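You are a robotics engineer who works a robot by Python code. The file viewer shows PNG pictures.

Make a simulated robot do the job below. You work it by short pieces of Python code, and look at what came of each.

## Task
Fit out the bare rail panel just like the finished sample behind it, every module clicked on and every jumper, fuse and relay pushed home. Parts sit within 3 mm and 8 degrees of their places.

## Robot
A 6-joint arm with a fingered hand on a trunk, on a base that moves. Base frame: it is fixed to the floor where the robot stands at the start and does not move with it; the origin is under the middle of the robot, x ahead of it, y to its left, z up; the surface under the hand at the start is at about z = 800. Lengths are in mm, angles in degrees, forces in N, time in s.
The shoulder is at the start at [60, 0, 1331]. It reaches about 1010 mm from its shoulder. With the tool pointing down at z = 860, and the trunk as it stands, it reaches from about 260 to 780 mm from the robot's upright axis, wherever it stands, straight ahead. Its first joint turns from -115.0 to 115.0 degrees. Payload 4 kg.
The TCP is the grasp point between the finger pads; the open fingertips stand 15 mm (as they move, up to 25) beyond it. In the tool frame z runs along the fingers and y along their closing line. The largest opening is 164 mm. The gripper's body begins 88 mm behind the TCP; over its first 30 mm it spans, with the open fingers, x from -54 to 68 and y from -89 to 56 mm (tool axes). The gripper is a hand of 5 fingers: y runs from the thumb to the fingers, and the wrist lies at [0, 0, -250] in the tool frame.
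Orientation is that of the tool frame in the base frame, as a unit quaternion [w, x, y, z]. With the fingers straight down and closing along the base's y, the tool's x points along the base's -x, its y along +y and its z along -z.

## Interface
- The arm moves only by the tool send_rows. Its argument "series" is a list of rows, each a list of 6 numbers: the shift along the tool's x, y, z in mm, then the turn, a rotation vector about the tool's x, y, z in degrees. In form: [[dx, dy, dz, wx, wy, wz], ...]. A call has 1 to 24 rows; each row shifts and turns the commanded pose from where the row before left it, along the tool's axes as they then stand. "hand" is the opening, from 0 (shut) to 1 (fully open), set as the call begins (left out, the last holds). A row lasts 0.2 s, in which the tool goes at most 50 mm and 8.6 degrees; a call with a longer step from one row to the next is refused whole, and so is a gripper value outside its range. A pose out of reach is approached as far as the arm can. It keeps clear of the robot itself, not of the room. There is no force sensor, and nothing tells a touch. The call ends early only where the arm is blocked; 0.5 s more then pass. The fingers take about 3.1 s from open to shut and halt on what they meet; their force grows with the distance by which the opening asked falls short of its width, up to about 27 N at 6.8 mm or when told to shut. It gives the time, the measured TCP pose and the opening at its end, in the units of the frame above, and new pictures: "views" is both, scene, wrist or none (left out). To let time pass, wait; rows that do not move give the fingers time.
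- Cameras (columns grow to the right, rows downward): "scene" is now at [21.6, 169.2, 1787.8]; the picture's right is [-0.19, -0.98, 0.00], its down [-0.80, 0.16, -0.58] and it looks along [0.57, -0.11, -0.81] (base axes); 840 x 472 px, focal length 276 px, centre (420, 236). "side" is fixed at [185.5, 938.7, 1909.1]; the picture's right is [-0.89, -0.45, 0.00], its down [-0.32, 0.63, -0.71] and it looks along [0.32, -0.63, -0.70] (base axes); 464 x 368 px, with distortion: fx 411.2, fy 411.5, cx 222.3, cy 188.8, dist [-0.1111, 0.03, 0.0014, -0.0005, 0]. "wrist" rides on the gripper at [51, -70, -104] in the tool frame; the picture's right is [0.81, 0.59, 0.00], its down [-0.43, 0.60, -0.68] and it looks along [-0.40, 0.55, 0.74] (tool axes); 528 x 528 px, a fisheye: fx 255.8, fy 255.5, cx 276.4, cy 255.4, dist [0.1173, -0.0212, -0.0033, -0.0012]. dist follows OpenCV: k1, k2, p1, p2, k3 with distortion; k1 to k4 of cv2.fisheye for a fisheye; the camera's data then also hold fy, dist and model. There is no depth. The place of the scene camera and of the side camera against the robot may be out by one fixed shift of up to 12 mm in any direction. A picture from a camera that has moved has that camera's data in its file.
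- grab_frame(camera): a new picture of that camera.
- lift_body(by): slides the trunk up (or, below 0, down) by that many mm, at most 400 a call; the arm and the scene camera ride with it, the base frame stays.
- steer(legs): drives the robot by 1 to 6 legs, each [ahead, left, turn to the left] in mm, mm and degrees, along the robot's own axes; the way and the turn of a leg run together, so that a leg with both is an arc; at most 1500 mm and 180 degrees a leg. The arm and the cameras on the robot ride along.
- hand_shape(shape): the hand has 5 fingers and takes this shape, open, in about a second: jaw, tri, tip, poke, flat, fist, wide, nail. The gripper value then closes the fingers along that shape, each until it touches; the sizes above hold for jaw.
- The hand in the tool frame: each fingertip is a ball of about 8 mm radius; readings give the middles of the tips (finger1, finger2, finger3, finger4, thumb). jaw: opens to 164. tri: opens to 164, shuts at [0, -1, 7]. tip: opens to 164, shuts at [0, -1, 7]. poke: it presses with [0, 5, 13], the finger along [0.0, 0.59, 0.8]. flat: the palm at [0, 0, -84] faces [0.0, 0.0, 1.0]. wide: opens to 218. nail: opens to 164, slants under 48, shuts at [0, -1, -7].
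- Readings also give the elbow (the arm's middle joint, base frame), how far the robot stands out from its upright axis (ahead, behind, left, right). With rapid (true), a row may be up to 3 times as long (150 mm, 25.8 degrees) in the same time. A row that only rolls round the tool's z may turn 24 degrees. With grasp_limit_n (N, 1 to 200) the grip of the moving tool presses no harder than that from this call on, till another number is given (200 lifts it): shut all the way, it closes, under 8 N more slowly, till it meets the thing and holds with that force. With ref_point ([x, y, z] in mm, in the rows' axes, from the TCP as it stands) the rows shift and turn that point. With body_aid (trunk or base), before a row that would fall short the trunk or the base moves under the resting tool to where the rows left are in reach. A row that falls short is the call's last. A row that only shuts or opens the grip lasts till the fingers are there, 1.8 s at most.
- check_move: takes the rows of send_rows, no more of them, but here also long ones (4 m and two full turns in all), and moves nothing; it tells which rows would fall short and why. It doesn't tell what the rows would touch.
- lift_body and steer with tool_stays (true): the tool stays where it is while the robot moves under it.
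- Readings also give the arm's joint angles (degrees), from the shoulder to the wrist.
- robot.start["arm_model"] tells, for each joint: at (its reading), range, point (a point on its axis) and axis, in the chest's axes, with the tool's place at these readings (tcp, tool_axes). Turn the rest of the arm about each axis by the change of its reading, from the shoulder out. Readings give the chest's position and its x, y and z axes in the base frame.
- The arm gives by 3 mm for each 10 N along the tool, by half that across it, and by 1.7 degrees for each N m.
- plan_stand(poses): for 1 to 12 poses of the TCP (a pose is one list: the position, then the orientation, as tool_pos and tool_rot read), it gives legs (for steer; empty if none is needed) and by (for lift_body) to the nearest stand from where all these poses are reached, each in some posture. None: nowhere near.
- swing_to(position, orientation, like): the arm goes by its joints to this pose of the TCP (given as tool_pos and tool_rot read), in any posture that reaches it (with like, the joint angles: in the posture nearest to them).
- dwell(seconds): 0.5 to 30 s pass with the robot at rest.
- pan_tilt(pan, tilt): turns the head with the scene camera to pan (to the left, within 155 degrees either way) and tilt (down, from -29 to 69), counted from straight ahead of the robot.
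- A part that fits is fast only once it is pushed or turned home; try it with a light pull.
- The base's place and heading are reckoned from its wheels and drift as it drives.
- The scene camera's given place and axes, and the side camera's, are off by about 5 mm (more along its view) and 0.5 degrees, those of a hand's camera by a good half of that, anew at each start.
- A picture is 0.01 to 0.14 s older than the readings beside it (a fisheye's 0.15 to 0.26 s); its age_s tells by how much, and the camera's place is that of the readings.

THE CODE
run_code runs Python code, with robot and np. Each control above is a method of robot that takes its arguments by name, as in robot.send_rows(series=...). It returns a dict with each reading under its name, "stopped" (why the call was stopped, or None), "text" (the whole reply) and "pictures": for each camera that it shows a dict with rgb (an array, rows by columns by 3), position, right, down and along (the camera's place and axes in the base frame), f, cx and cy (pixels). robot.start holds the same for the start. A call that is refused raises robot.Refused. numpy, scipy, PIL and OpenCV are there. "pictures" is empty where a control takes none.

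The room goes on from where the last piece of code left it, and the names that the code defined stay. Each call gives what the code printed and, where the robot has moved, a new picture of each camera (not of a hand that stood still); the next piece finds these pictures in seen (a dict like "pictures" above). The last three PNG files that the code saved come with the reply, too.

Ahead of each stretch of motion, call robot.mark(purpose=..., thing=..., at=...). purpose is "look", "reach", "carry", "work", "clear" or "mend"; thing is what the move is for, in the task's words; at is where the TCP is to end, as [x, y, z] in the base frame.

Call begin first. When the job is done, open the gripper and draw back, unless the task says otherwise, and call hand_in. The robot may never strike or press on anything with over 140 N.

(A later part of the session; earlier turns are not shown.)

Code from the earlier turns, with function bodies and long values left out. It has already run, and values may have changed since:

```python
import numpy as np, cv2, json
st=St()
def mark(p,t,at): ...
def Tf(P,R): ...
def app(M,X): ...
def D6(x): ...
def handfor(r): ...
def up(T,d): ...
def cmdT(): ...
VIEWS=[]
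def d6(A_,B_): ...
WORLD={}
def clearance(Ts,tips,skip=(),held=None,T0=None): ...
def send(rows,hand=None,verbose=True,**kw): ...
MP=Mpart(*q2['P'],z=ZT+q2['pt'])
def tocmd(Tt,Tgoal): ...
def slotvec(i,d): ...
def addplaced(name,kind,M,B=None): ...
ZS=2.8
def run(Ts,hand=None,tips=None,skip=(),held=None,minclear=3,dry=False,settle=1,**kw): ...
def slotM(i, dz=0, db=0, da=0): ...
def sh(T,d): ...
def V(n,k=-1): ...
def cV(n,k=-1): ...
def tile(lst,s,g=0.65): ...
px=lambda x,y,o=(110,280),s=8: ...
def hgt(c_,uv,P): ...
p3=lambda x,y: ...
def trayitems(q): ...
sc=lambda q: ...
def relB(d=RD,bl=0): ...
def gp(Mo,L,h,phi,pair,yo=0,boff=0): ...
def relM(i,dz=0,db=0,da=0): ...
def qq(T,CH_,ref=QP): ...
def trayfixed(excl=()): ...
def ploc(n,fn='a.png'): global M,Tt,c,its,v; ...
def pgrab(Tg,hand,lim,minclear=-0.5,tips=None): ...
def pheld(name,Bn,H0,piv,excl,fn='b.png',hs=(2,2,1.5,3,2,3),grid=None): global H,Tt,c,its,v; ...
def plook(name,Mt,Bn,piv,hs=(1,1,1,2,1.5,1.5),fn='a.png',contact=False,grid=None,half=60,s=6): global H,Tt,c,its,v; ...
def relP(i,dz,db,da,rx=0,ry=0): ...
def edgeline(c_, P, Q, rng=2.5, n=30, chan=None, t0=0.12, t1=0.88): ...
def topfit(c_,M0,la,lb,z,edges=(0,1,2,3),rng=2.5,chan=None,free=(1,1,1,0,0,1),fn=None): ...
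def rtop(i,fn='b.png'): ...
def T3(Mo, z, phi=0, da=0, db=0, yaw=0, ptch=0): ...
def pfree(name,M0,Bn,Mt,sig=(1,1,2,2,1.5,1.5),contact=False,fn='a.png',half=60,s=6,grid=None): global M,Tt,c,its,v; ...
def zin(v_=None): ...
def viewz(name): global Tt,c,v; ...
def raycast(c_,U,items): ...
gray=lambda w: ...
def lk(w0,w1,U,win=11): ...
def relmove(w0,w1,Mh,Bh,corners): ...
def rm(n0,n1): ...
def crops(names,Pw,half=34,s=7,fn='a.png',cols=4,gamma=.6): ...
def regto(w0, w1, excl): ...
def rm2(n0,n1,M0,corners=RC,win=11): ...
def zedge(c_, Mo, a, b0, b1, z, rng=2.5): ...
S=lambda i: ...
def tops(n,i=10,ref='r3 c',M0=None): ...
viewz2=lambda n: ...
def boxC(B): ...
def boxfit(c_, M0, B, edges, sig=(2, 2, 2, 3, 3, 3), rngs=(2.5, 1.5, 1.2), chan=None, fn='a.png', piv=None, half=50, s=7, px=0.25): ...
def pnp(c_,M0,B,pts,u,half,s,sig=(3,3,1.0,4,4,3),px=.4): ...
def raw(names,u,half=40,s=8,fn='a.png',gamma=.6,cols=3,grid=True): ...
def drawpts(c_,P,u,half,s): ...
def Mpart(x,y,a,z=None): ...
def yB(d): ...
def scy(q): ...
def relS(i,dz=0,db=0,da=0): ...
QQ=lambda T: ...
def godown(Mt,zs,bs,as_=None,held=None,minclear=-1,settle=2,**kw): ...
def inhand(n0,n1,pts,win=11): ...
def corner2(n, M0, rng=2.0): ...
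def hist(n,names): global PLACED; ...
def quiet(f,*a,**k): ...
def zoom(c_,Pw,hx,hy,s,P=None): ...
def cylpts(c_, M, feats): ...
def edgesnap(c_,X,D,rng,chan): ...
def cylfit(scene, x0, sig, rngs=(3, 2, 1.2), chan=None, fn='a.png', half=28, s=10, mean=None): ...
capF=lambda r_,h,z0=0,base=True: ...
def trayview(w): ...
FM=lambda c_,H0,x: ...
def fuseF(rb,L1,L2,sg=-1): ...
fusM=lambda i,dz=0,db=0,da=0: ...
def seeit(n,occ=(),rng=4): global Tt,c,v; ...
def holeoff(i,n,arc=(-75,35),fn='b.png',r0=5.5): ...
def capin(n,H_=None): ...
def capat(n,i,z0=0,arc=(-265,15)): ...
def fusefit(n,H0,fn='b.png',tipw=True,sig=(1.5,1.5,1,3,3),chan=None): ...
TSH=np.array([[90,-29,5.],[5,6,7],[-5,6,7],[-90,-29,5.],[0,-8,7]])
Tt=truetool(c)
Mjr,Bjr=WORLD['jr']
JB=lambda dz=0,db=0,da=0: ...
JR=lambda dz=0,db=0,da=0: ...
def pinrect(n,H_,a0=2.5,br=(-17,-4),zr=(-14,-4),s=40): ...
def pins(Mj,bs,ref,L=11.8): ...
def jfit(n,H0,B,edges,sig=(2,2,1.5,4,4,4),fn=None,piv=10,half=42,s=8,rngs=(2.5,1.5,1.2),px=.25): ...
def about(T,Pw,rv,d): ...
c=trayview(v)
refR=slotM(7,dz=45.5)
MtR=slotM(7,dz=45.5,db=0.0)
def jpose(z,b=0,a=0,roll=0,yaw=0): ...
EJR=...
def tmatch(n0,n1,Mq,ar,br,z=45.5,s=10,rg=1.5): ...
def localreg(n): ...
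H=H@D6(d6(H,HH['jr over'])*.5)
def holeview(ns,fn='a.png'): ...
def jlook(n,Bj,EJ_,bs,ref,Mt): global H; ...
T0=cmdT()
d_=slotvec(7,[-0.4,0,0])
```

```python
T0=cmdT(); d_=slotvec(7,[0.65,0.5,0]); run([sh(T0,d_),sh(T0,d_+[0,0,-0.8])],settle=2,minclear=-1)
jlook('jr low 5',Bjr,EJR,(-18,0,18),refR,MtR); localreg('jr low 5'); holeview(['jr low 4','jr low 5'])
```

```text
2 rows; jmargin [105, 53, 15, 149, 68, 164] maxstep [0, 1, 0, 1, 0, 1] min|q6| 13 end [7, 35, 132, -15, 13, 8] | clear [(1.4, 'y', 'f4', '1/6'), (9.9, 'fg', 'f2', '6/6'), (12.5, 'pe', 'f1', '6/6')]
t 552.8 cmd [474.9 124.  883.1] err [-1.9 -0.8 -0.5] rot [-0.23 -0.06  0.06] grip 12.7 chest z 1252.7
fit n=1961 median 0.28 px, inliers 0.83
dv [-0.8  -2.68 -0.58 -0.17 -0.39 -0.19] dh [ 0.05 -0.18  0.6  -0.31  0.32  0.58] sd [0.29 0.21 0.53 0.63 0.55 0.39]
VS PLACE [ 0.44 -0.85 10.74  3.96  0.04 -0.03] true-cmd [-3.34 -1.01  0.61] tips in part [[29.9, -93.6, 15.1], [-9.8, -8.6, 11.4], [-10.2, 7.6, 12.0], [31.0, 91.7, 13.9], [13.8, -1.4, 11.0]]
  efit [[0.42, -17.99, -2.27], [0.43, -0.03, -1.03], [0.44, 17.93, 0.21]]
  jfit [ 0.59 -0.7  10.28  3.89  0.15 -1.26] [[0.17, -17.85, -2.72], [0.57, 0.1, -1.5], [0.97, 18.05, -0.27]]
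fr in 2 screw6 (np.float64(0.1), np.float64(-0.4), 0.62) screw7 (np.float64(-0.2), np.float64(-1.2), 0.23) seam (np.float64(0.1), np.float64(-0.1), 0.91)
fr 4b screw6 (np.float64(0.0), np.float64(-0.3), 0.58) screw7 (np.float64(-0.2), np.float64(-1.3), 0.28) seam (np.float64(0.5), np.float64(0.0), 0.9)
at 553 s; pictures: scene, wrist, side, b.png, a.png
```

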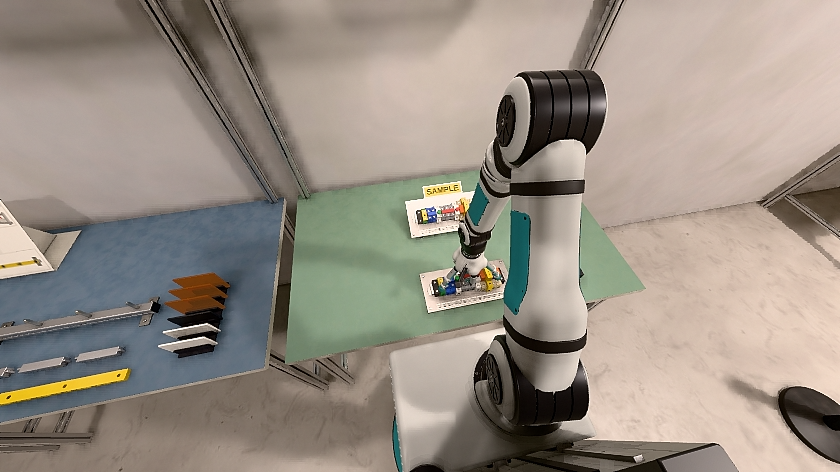

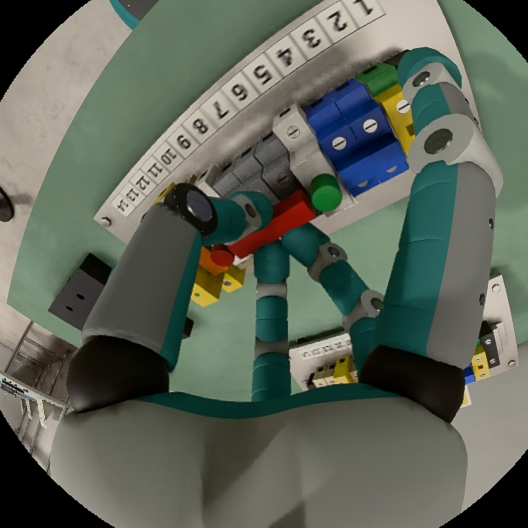

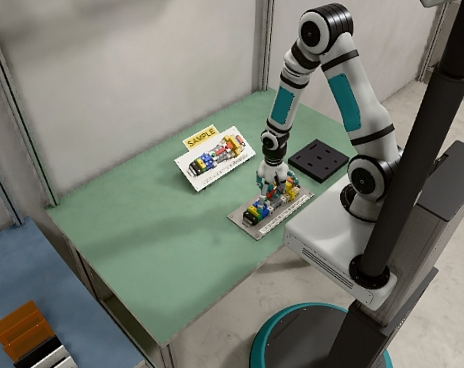

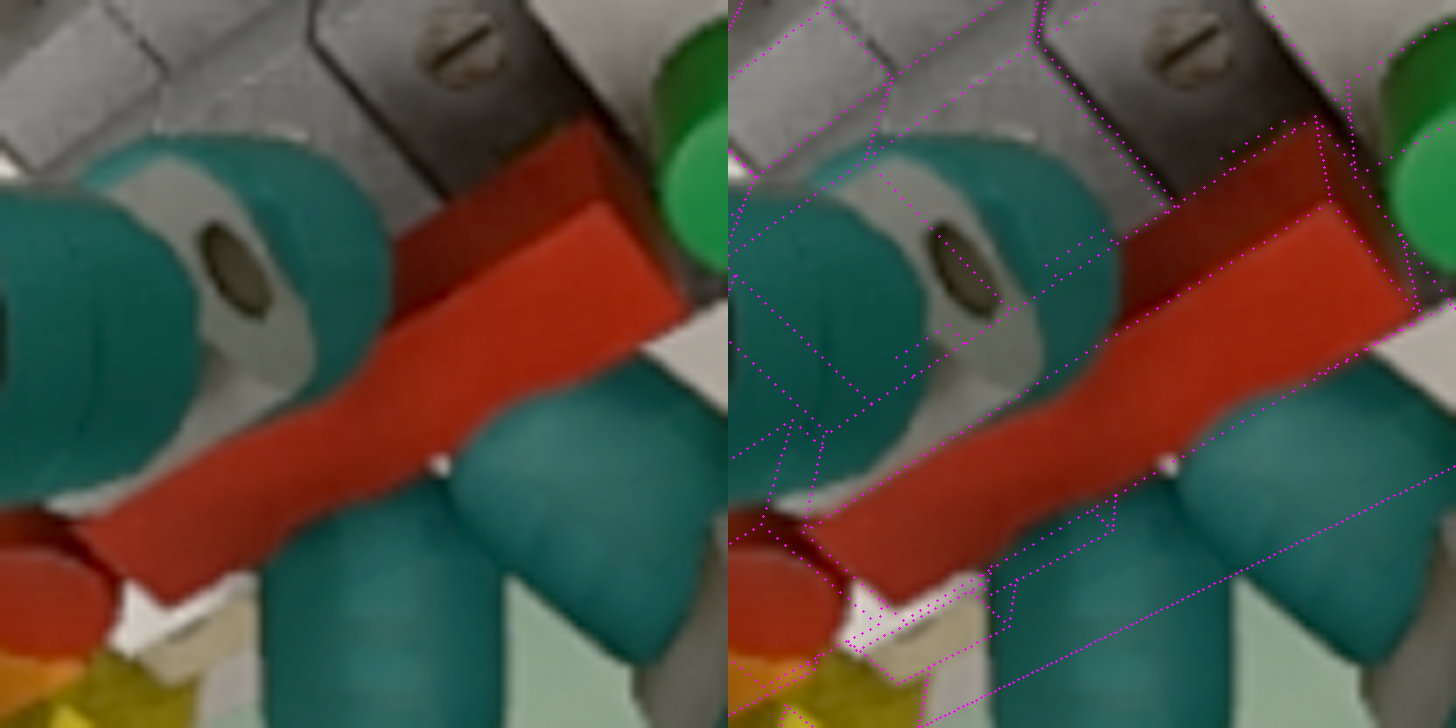

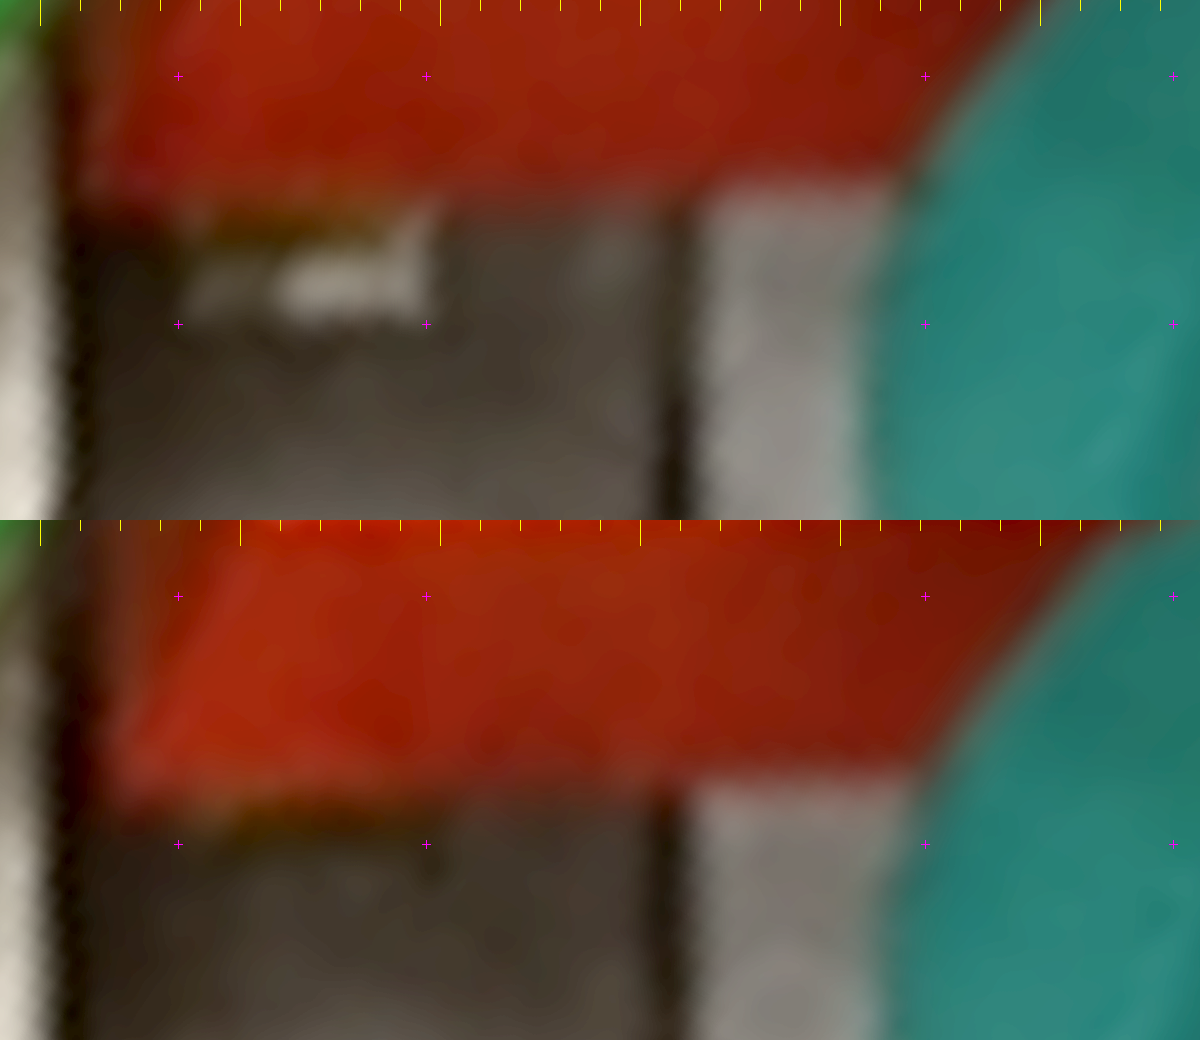

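```python
Pl=app(Tt@H,[[0,-18,-10.5]])[0]+(st.P-Tt[:3,3]); T0=cmdT()
run([about(T0,Pl,[0,0,1.0],[0,-0.2,0]),about(T0,Pl,[-1.3,0,1.0],[0,-0.25,-0.3]),about(T0,Pl,[-2.8,0,1.0],[0,-0.3,-0.9])],settle=2,minclear=-1)
jlook('jr low 6',Bjr,EJR,(-18,0,18),refR,MtR); localreg('jr low 6'); holeview(['jr low 5','jr low 6'])
```

```text
3 rows; jmargin [103, 53, 15, 149, 68, 165] maxstep [1, 1, 1, 7, 0, 8] min|q6| 13 end [9, 36, 131, -2, 13, -7] | clear [(-0.0, 'y', 'f4', '9/9'), (9.4, 'r2', 'f4', '9/9'), (9.5, 'fg', 'f2', '3/9')]
t 553.9 cmd [475.1 122.9 881.4] err [ 0.3 -1.   0.8] rot [ 0.09 -0.01  0.13] grip 13.3 chest z 1252.7
fit n=1964 median 0.29 px, inliers 0.81
dv [-1.18 -2.38 -0.25 -0.15 -0.28 -0.11] dh [ 0.17 -0.31  0.58 -1.38 -0.45  1.14] sd [0.23 0.16 0.42 0.49 0.49 0.31]
VS PLACE [-0.6  -0.55  9.57 -0.54 -0.4   1.47] true-cmd [-2.26 -1.63  0.86] tips in part [[28.8, -93.7, 12.2], [-10.2, -8.3, 10.9], [-10.4, 7.9, 11.9], [31.6, 91.6, 15.6], [13.6, -1.3, 10.5]]
  efit [[-0.05, -18.65, -2.06], [-0.51, -0.66, -2.23], [-0.98, 17.33, -2.4]]
  jfit [-0.53 -0.39  9.1  -0.51 -0.22  0.32] [[-0.38, -18.49, -2.54], [-0.48, -0.5, -2.7], [-0.58, 17.5, -2.86]]
fr in 2 screw6 (np.float64(0.1), np.float64(-0.2), 0.5) screw7 (np.float64(1.4), np.float64(-1.5), 0.27) seam (np.float64(1.5), np.float64(0.1), 0.89)
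fr 4b screw6 (np.float64(0.0), np.float64(0.0), 0.47) screw7 (np.float64(0.5), np.float64(-1.1), 0.25) seam (np.float64(0.7), np.float64(0.1), 0.88)
at 554 s; pictures: scene, wrist, side, b.png, a.png
```

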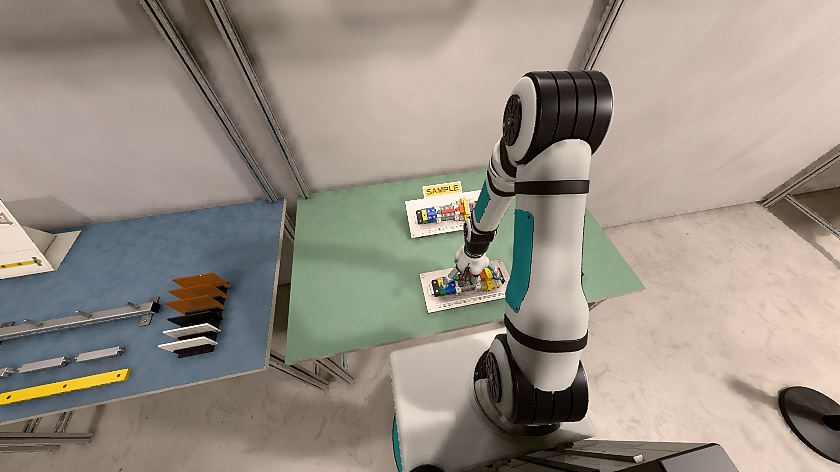

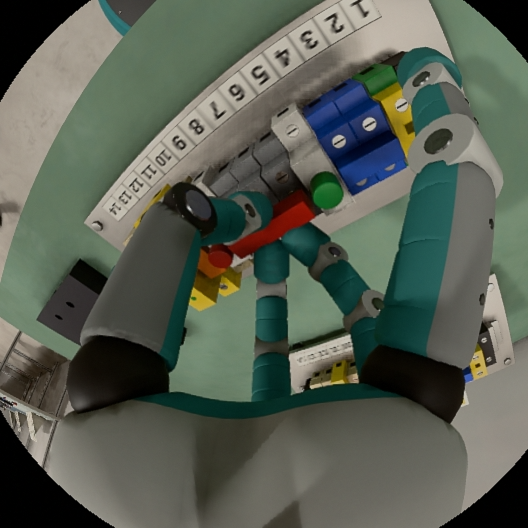

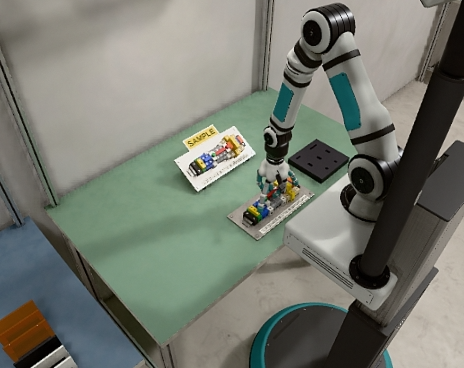

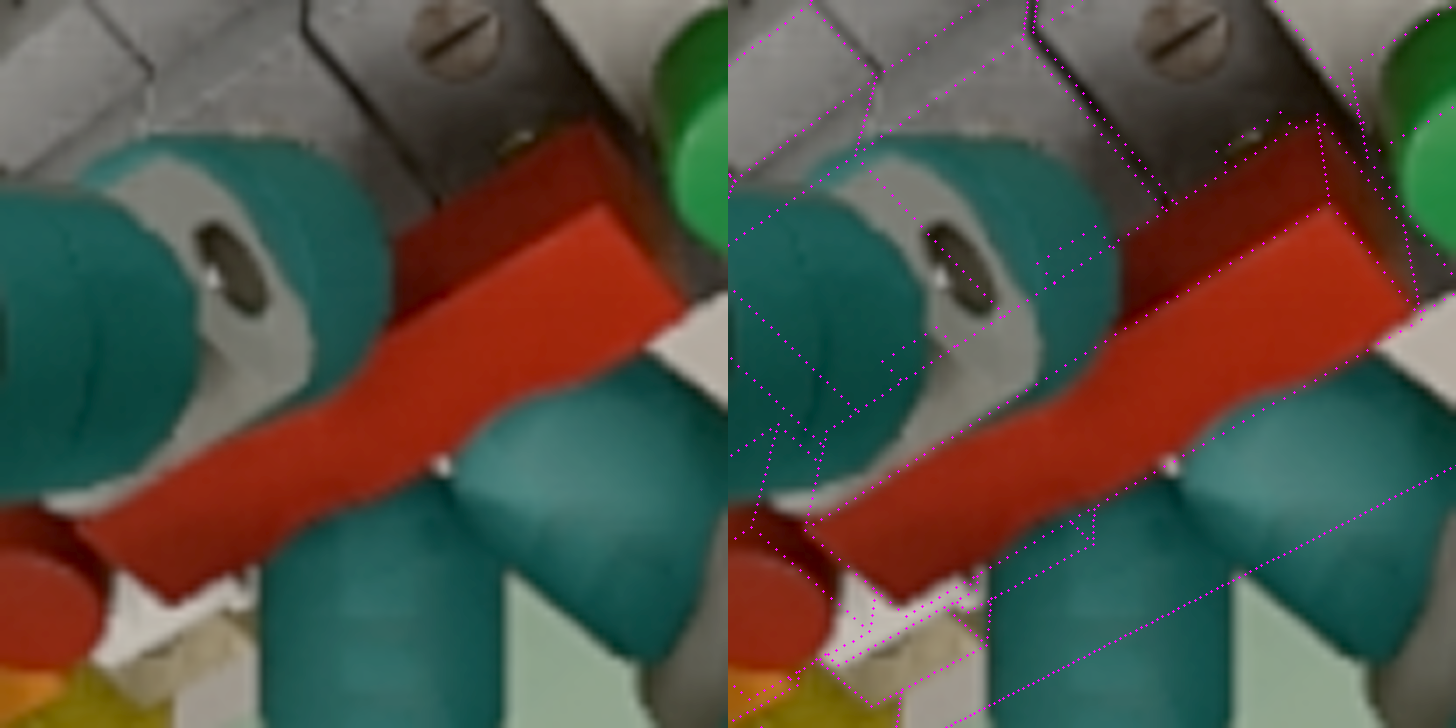

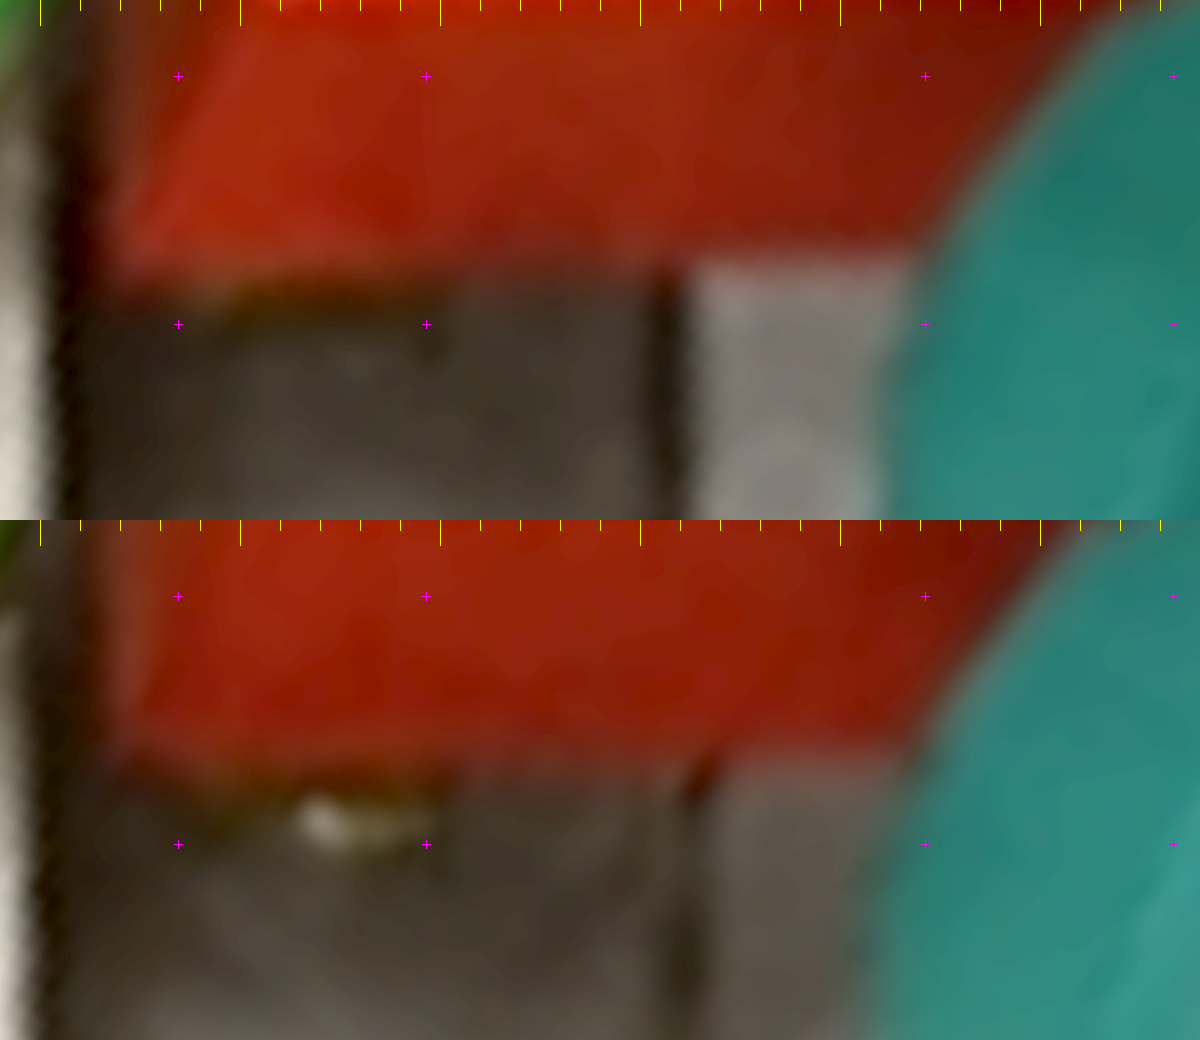

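```python
mark('work','red jumper',st.P+[0,0,-9])
T0=cmdT(); run([up(T0,-1.2),up(T0,-2.6)],settle=2,minclear=-3)
jlook('jr in',Bjr,EJR,(-18,0,18),refR,MtR); holeview(['jr low 6','jr in'])
```

```text
2 rows; jmargin [103, 54, 16, 162, 68, 165] maxstep [0, 1, 0, 0, 0, 0] min|q6| 13 end [9, 36, 131, -2, 13, -7] | clear [(-0.9, 'y', 'f4', '6/6'), (7.6, 'r2', 'f4', '6/6'), (8.8, 'g1', 'th', '6/6')]
t 554.8 cmd [475.1 122.9 878.8] err [-0.6 -0.2  0.6] rot [0.   0.06 0.13] grip 13.3 chest z 1252.7
fit n=1971 median 0.27 px, inliers 0.84
dv [-0.78 -2.59 -0.34 -0.24 -0.36 -0.08] dh [ 0.07  0.21  0.03  0.97 -0.66 -0.37] sd [0.27 0.22 0.49 0.59 0.49 0.37]
VS PLACE [ 0.04 -0.89  6.58  0.59 -0.93  0.47] true-cmd [-2.69 -0.78  0.68] tips in part [[30.2, -93.4, 13.7], [-10.1, -8.8, 11.4], [-10.6, 7.4, 12.1], [30.0, 91.9, 13.9], [13.5, -1.4, 10.6]]
  efit [[0.38, -18.77, -5.4], [0.23, -0.77, -5.21], [0.08, 17.23, -5.03]]
  jfit [ 0.03 -1.01  6.59  0.34 -0.48  0.4 ] [[0.25, -18.94, -5.32], [0.13, -0.94, -5.21], [0.0, 17.05, -5.11]]
at 555 s; pictures: scene, wrist, side, b.png, a.png
```

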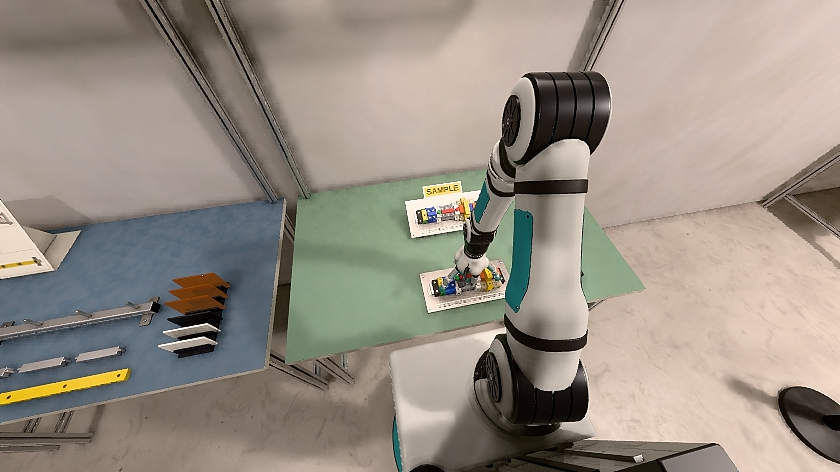

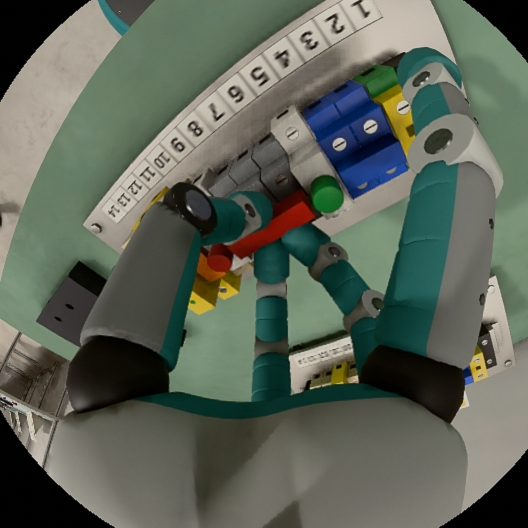

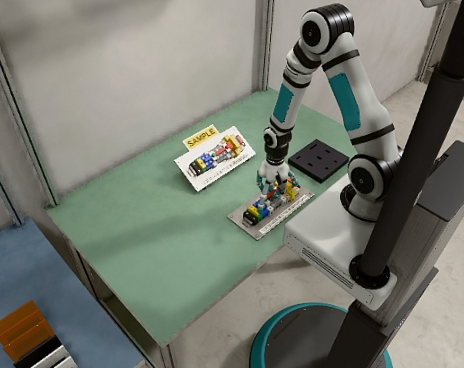

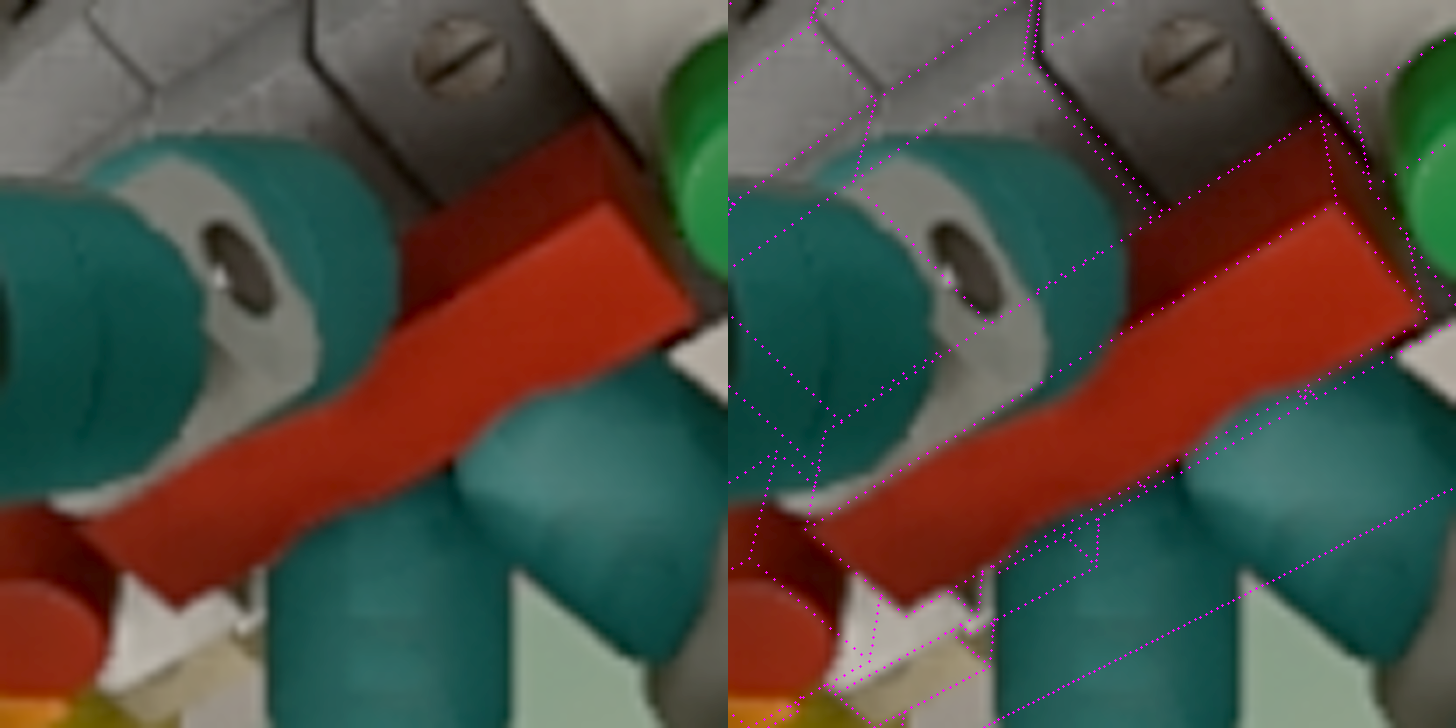

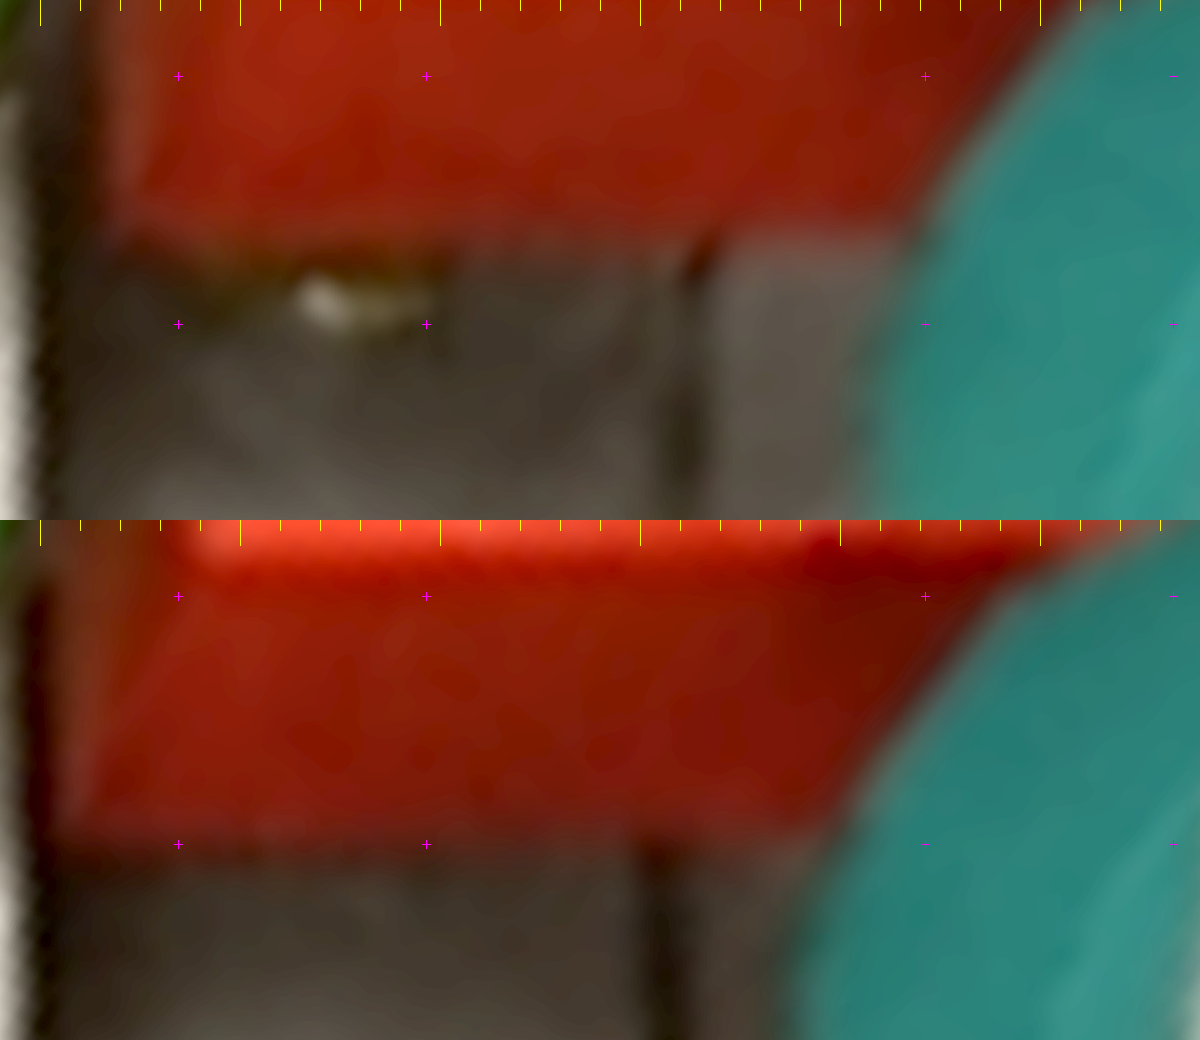

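```python
Mjr_=slotM(7,dz=45.5,db=-.4)
Tup=tocmd(Tt,T3(Mjr_,12.6+13.5,phi=0,yaw=-10))
print(clearance([up(T3(Mjr_,12.6+13.5,yaw=-10),-3)],TSH))
T0=cmdT(); run([up(T0,-2.5),up(T0,-5.0)],settle=0,minclear=-3)
r=send([[0]*6]*3,hand=handfor(19),verbose=False); print(r['grip_width'],r['fingertips'])
T0=cmdT(); dd=d6(T0,Tup); print(np.round(dd,1))
run([up(T0,6),up(T0@D6(dd*.45),6),Tup],settle=2,minclear=-2,tips=np.array([[104,-33.5,-3],[11.4,16,6.9],[-11.2,15.1,7],[-104,-33.5,-3],[0,-19.4,6]]))
seeit('jr free',occ=[(Mjr_,Bjr)])
Mx,e=topfit(c,Mjr_,12.07,50,12.6,edges=(0,1,2),fn='a.png'); print(np.round(d6(Mjr_,Mx),2),e, np.round(d6(T3(Mjr_,12.6+13.5,yaw=-10),Tt),1))
```

```text
[(11.1, 'y', 'f4', '1/1'), (12.5, 'fr', 'f3', '1/1'), (13.4, 'jb', 'f1', '1/1'), (14.6, 'g1', 'f2', '1/1')]
2 rows; jmargin [103, 55, 16, 162, 69, 165] maxstep [0, 1, 1, 0, 0, 0] min|q6| 12 end [9, 37, 131, -2, 12, -7] | clear [(-2.8, 'y', 'f4', '6/6'), (3.8, 'g1', 'th', '6/6'), (4.1, 'g2', 'f2', '6/6')]
t 555.5 cmd [475.1 122.9 873.8] err [-0.3 -0.7 -0.6] rot [ 0.09 -0.01  0.13] grip 13.4 chest z 1252.7
22.6 [[111.9, -36.9, -9.9], [11.1, 15.3, 6.7], [-10.5, 14.8, 7.5], [-111.8, -36.8, -9.9], [-0.5, -19.0, 5.9]]
[ -1.9   0.1 -13.8   0.1   0.8  10.4]
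3 rows; jmargin [102, 53, 15, 162, 67, 165] maxstep [0, 1, 0, 2, 1, 4] min|q6| 12 end [10, 35, 132, 1, 14, -1] | clear [(5.0, 'g2', 'f2', '1/9'), (5.1, 'g1', 'f3', '1/9'), (5.1, 'g3', 'f3', '1/9')]
t 558.5 cmd [475.3 121.  887.7] err [-0.5 -1.2  0.4] rot [-0.1  -0.2  -0.07] grip 22.0 chest z 1252.7
jr free true-cmd [-2.5 -0.9  0.9] reading [-0.5 -1.2  0.4] dv [-0.73 -1.93  0.04 -0.08 -0.04 -0.02] mad 0.34
[ 0.13  0.78 -0.28  0.    0.   -0.14] 0.10196118172139004 [-0.1  0.2 -0.3  0.   0.2  0.2]
at 558 s; pictures: scene, wrist, side, a.png
```

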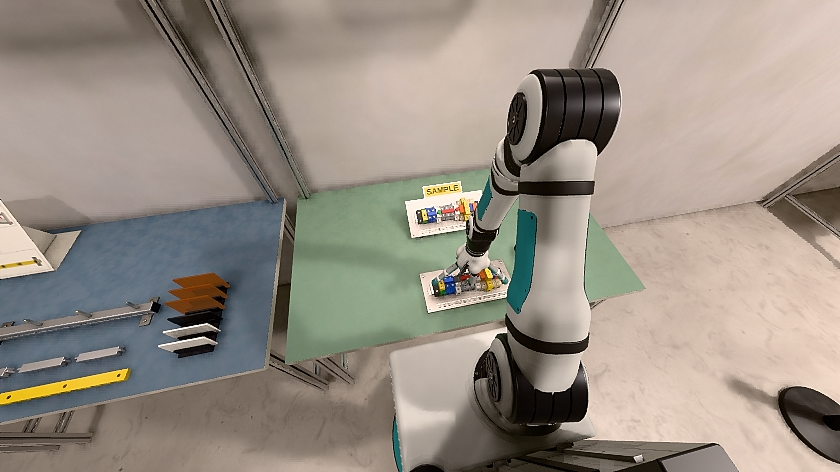

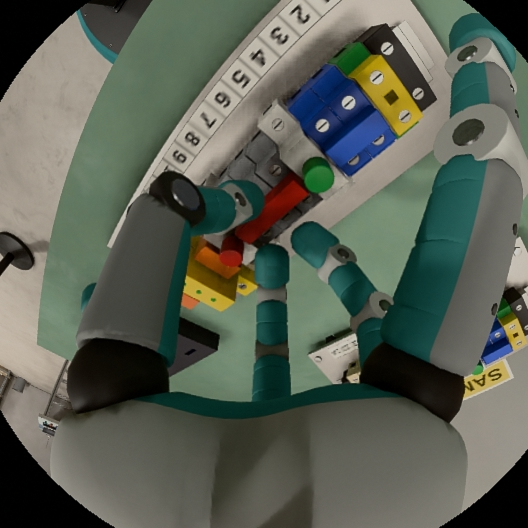

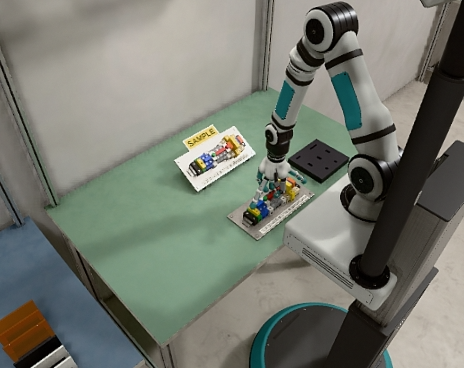

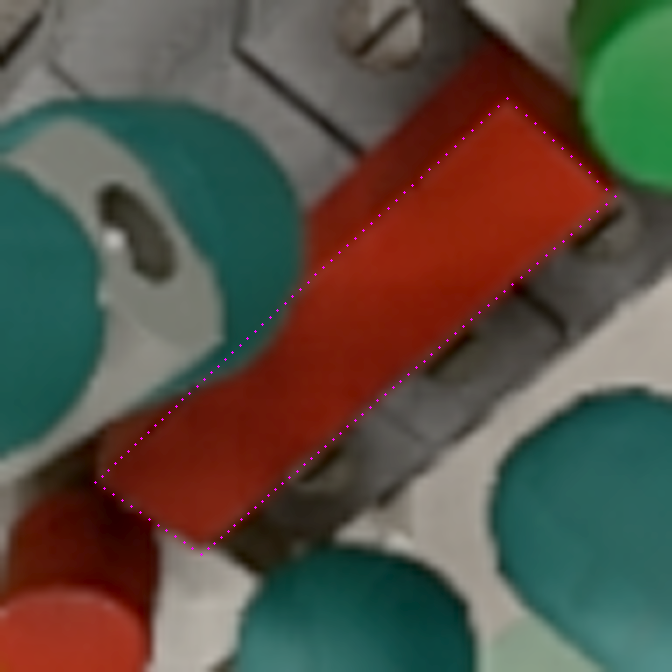

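```python
r=send([[0]*6]*3,hand=0,grasp_limit_n=12,verbose=False); print(r['fingertips'])
T0=cmdT(); run([up(T0,-3.5),up(T0,-6.8)],settle=2,minclear=-3,tips=TSH)
seeit('jr pressed',occ=[(Mjr_,Bjr)]); print(st.r['fingertips'])
addplaced('jr','jumper',Mjr_@Tf([0,.4,0],np.eye(3)),Bjr)
```

```text
[[102.8, -34.4, -3.3], [6.5, 4.8, 10.2], [-6.5, 5.7, 7.7], [-102.5, -33.5, -3.0], [-0.1, -3.9, 6.6]]
2 rows; jmargin [102, 53, 16, 163, 68, 171] maxstep [0, 1, 1, 0, 0, 0] min|q6| 13 end [10, 36, 131, 1, 13, -1] | clear [(7.9, 'y', 'f4', '6/6'), (10.0, 'g1', 'f3', '6/6'), (10.7, 'g2', 'f2', '6/6')]
t 561.4 cmd [475.3 121.  880.9] err [ 1.  -1.4  3.1] rot [-0.17 -0.29  0.08] grip 0.1 chest z 1252.1
jr pressed true-cmd [-1.7 -1.5  4.9] reading [ 1.  -1.4  3.1] dv [-0.85 -1.7  -0.66 -0.02 -0.27 -0.13] mad 0.32
[[91.4, -30.2, 3.6], [5.2, 4.5, 10.0], [-5.3, 5.9, 8.1], [-93.3, -30.8, 4.4], [0.6, -4.9, 7.0]]
at 562 s; pictures: scene, wrist, side
```

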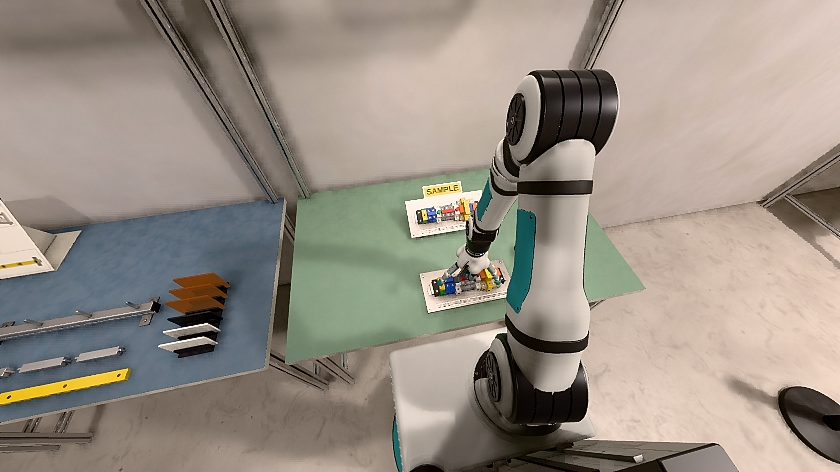

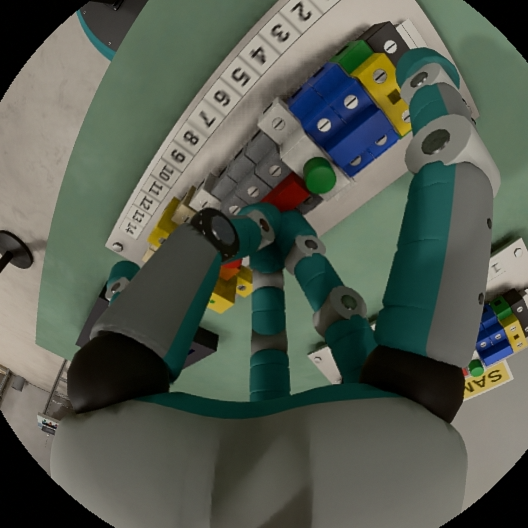

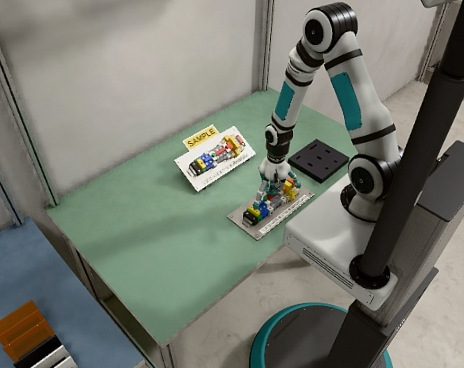

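```python
names=[w['name'] for w in VIEWS]; print(len(names)); print([(i,n) for i,n in enumerate(names) if n!='tmp'][60:])
print(WORLD['s2'][1]); print(WORLD['k2'][1]); print(WORLD['w1'][1]); print(ZS, MP.round(2))
```

```text
262
[(60, 'g3 hover'), (61, 'g3 gripped'), (62, 'g3 gripped2'), (63, 'g3 over'), (64, 'g3 set'), (65, 'g3 press'), (66, 'g3 pulled'), (67, 'w1 hover'), (68, 'w1 gripped'), (69, 'w1 over'), (70, 'w1 set'), (71, 'w1 press'), (72, 'w1 pulled'), (73, 's2 hover'), (74, 's2 gripped'), (75, 's2 over'), (76, 's2 set'), (77, 's2 standing'), (78, 's2 press'), (79, 'k2 hover'), (80, 'k2 gripped'), (81, 'k2 over'), (82, 'k2 set'), (83, 'k2 standing'), (84, 'k2 press'), (85, 'k2 after press'), (86, 'k2 pulled'), (87, 'k2 eased'), (88, 's3 hover'), (89, 's3 gripped'), (90, 's3 over'), (91, 's3 set'), (92, 's3 standing'), (93, 's3 fallen'), (94, 's3 before push'), (95, 's3 pushed'), (96, 's3 repinched'), (97, 's3 lifted'), (98, 's3 lifted again'), (99, 's3 at edge'), (100, 's3 half rolled'), (101, 's3 at edge 2'), (102, 's3 rolled 2'), (103, 's3 at wall'), (104, 's3 wall 1'), (105, 's3 wall 2'), (106, 's3 over 13 again'), (107, 's3 set again'), (108, 's3 leaned'), (109, 's3 pushed home'), (110, 's3 eased'), (111, 's3 lifted 3'), (112, 's3 leaned 2'), (113, 's3 standing 2'), (114, 's3 top press'), (115, 's2 again'), (116, 's2 repress'), (117, 's2 after'), (118, 's1 hover'), (119, 's1 gripped'), (120, 's1 over'), (121, 's1 set'), (122, 's1 set2'), (123, 's1 set3'), (124, 's1 freed'), (125, 's1 set4'), (126, 's1 standing'), (127, 's1 top press'), (128, 's1 after'), (129, 'over tray'), (130, 'r3 hover'), (131, 'r3 gripped'), (132, 'r3 lifted'), (133, 'r3 over'), (134, 'r3 low'), (135, 'r3 in'), (136, 'r3 pushed'), (137, 'r3 pulled'), (138, 'r3 clear'), (139, 'r3 pushed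 2'), (140, 'r3 eased'), (141, 'r3 pulled 2'), (142, 'r3 standing'), (143, 'r3 top press'), (144, 'r3 repinched'), (145, 'r3 pulled 3'), (146, 'r3 clear 2'), (147, 'r3 low 2'), (148, 'r3 a'), (149, 'r3 b'), (150, 'r3 c'), (151, 'r3 d'), (152, 'r3 e'), (153, 'r3 free'), (154, 'r3 before'), (155, 'r3 p1'), (156, 'r3 p2'), (157, 'r3 free 2'), (158, 'r3 pinch 4'), (159, 'r3 pinch 4b'), (160, 'r3 pull 4'), (161, 'r3 low 3'), (162, 'r3 in 3'), (163, 'r3 seat 3'), (164, 'r3 home 3'), (165, 'r3 free 3'), (166, 'r3 pinch 5'), (167, 'r3 pull 5'), (168, 'r3 free 4'), (169, 'y hover'), (170, 'y hover'), (171, 'y gripped'), (172, 'y over'), (173, 'y low'), (174, 'y in'), (175, 'y near rail'), (176, 'y set'), (177, 'y press 1'), (178, 'y press 2'), (179, 'y pulled'), (180, 'r2 hover'), (181, 'r2 gripped'), (182, 'r2 over'), (183, 'r2 low'), (184, 'r2 in'), (185, 'r2 seat'), (186, 'r2 home'), (187, 'r2 free'), (188, 'r2 pinch'), (189, 'r2 pull'), (190, 'r2 pull b'), (191, 'r2 low 2'), (192, 'r2 seat 2'), (193, 'r2 free 2'), (194, 'after drive'), (195, 'fr hover'), (196, 'fr gripped'), (197, 'fr lifted'), (198, 'fr over'), (199, 'fr low'), (200, 'fr in'), (201, 'fr 4'), (202, 'fr 1.5'), (203, 'fr seat'), (204, 'fr home'), (205, 'fr free'), (206, 'fr pinch'), (207, 'fr pull'), (208, 'fr pinch 2'), (209, 'fr pull 2'), (210, 'fr low 2'), (211, 'fr in 2'), (212, 'fr 4b'), (213, 'fr free 2'), (214, 'fr pressed'), (215, 'fg hover'), (216, 'fg held'), (217, 'fg lifted'), (219, 'fg over'), (220, 'fg low'), (221, 'fg in'), (222, 'fg home'), (223, 'fg free'), (224, 'fg free b'), (225, 'r1 hover'), (227, 'r1 gripped'), (228, 'r1 over'), (229, 'r1 low'), (230, 'r1 in'), (231, 'r1 free'), (232, 'r1 pressed'), (233, 'jb hover'), (235, 'jb gripped'), (236, 'jb lifted'), (237, 'jb over'), (238, 'jb low'),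 (239, 'jb low 2'), (240, 'jb low 3'), (241, 'jb low 4'), (242, 'jb low 5'), (243, 'jb low 6'), (244, 'jb low 7'), (245, 'jb seat'), (246, 'jb free'), (247, 'jb pressed'), (248, 'jr hover'), (250, 'jr gripped'), (251, 'jr lifted'), (252, 'jr over'), (253, 'jr low'), (254, 'jr low 2'), (255, 'jr low 3'), (256, 'jr low 4'), (257, 'jr low 5'), (258, 'jr low 6'), (259, 'jr in'), (260, 'jr free'), (261, 'jr pressed')]
[array([[-39.5,  -8.7,   5. ],
       [ 39.5,   8.7,  29. ]]), array([[-26.3 ,  -8.45,   0.  ],
       [-18.6 ,   8.45,   5.  ]]), array([[18.6 , -8.45,  0.  ],
       [26.3 ,  8.45,  5.  ]]), array([[-9.55, -4.5 , 29.  ],
       [-6.45,  4.5 , 29.03]]), array([[ 6.45, -4.5 , 29.  ],
       [ 9.55,  4.5 , 29.03]]), array([[-39.5,  -8.7,  29. ],
       [-20.4,   8.7,  32.8]]), array([[20.4, -8.7, 29. ],
       [39.5,  8.7, 32.8]])]
[array([[-27.  ,  -8.45,   5.  ],
       [ 27.  ,   8.45,  27.4 ]]), array([[-26.3 ,  -8.45,   0.  ],
       [-18.6 ,   8.45,   5.  ]]), array([[18.6 , -8.45,  0.  ],
       [26.3 ,  8.45,  5.  ]])]
[array([[-35.35,  -8.7 ,   5.  ],
       [ 35.35,   8.7 ,  30.8 ]]), array([[-26.3 ,  -8.45,   0.  ],
       [-18.6 ,   8.45,   5.  ]]), array([[18.6 , -8.45,  0.  ],
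       [26.3 ,  8.45,  5.  ]]), array([[-18.2,  -8.7,  30.8],
       [ 18.2,   8.7,  53. ]])]
2.8 [[  1.     0.     0.   472.55]
 [ -0.     1.    -0.   110.92]
 [ -0.     0.     1.   807.47]
 [  0.     0.     0.     1.  ]]
at 562 s; pictures: none, as the robot has not moved
```

```python
P10=app(slotM(10),[[15,8,25.]])[0]
crops(['s2 set','s2 standing','s2 press','k2 after press','s3 over','s3 set again','s3 leaned','s3 pushed home','s3 eased','s3 lifted 3','s3 standing 2','s3 top press'],P10,half=60,s=3,fn='a.png',cols=4)
crops(['s2 again','s2 repress','s2 after','s1 over','s1 after','r3 over','y over','y pulled'],P10,half=60,s=3,fn='b.png',cols=4)
for n in['s2 set','s2 standing','s2 press','s2 again','s2 repress','s2 after','s3 standing 2','s3 top press','s1 standing','s1 top press','s1 after']:
    w=V(n); print(n,np.round(w['Tc'][:3,3],1),'read-cmd',np.round(w['Tt'][:3,3]-w['Tc'][:3,3],1))
```

```text
s2 set [472.9  51.1 843.6] read-cmd [0.  1.6 1. ]
s2 standing [472.9  51.1 862.6] read-cmd [-0.1  0.8  0.8]
s2 press [474.4  55.4 845.4] read-cmd [-0.9 -1.8 10.5]
s2 again [475.5  57.2 868.2] read-cmd [-0.5  1.4  0.8]
s2 repress [475.5  55.8 842.1] read-cmd [-3.4  2.3 10.4]
s2 after [475.5  55.8 870.1] read-cmd [-0.2  2.1  0.7]
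s3 standing 2 [472.8  20.4 870.8] read-cmd [-1.6  0.8 -0.1]
s3 top press [475.2  19.8 844.2] read-cmd [ 0.7 -1.1 12.2]
s1 standing [471.3  41.  871.5] read-cmd [ 0.5 -0.3  0.1]
s1 top press [476.1  38.3 846.7] read-cmd [ 4.3 -3.7  5.9]
s1 after [476.1  38.3 869.7] read-cmd [-1.5  2.   0.5]
at 562 s; pictures: a.png, b.png
```

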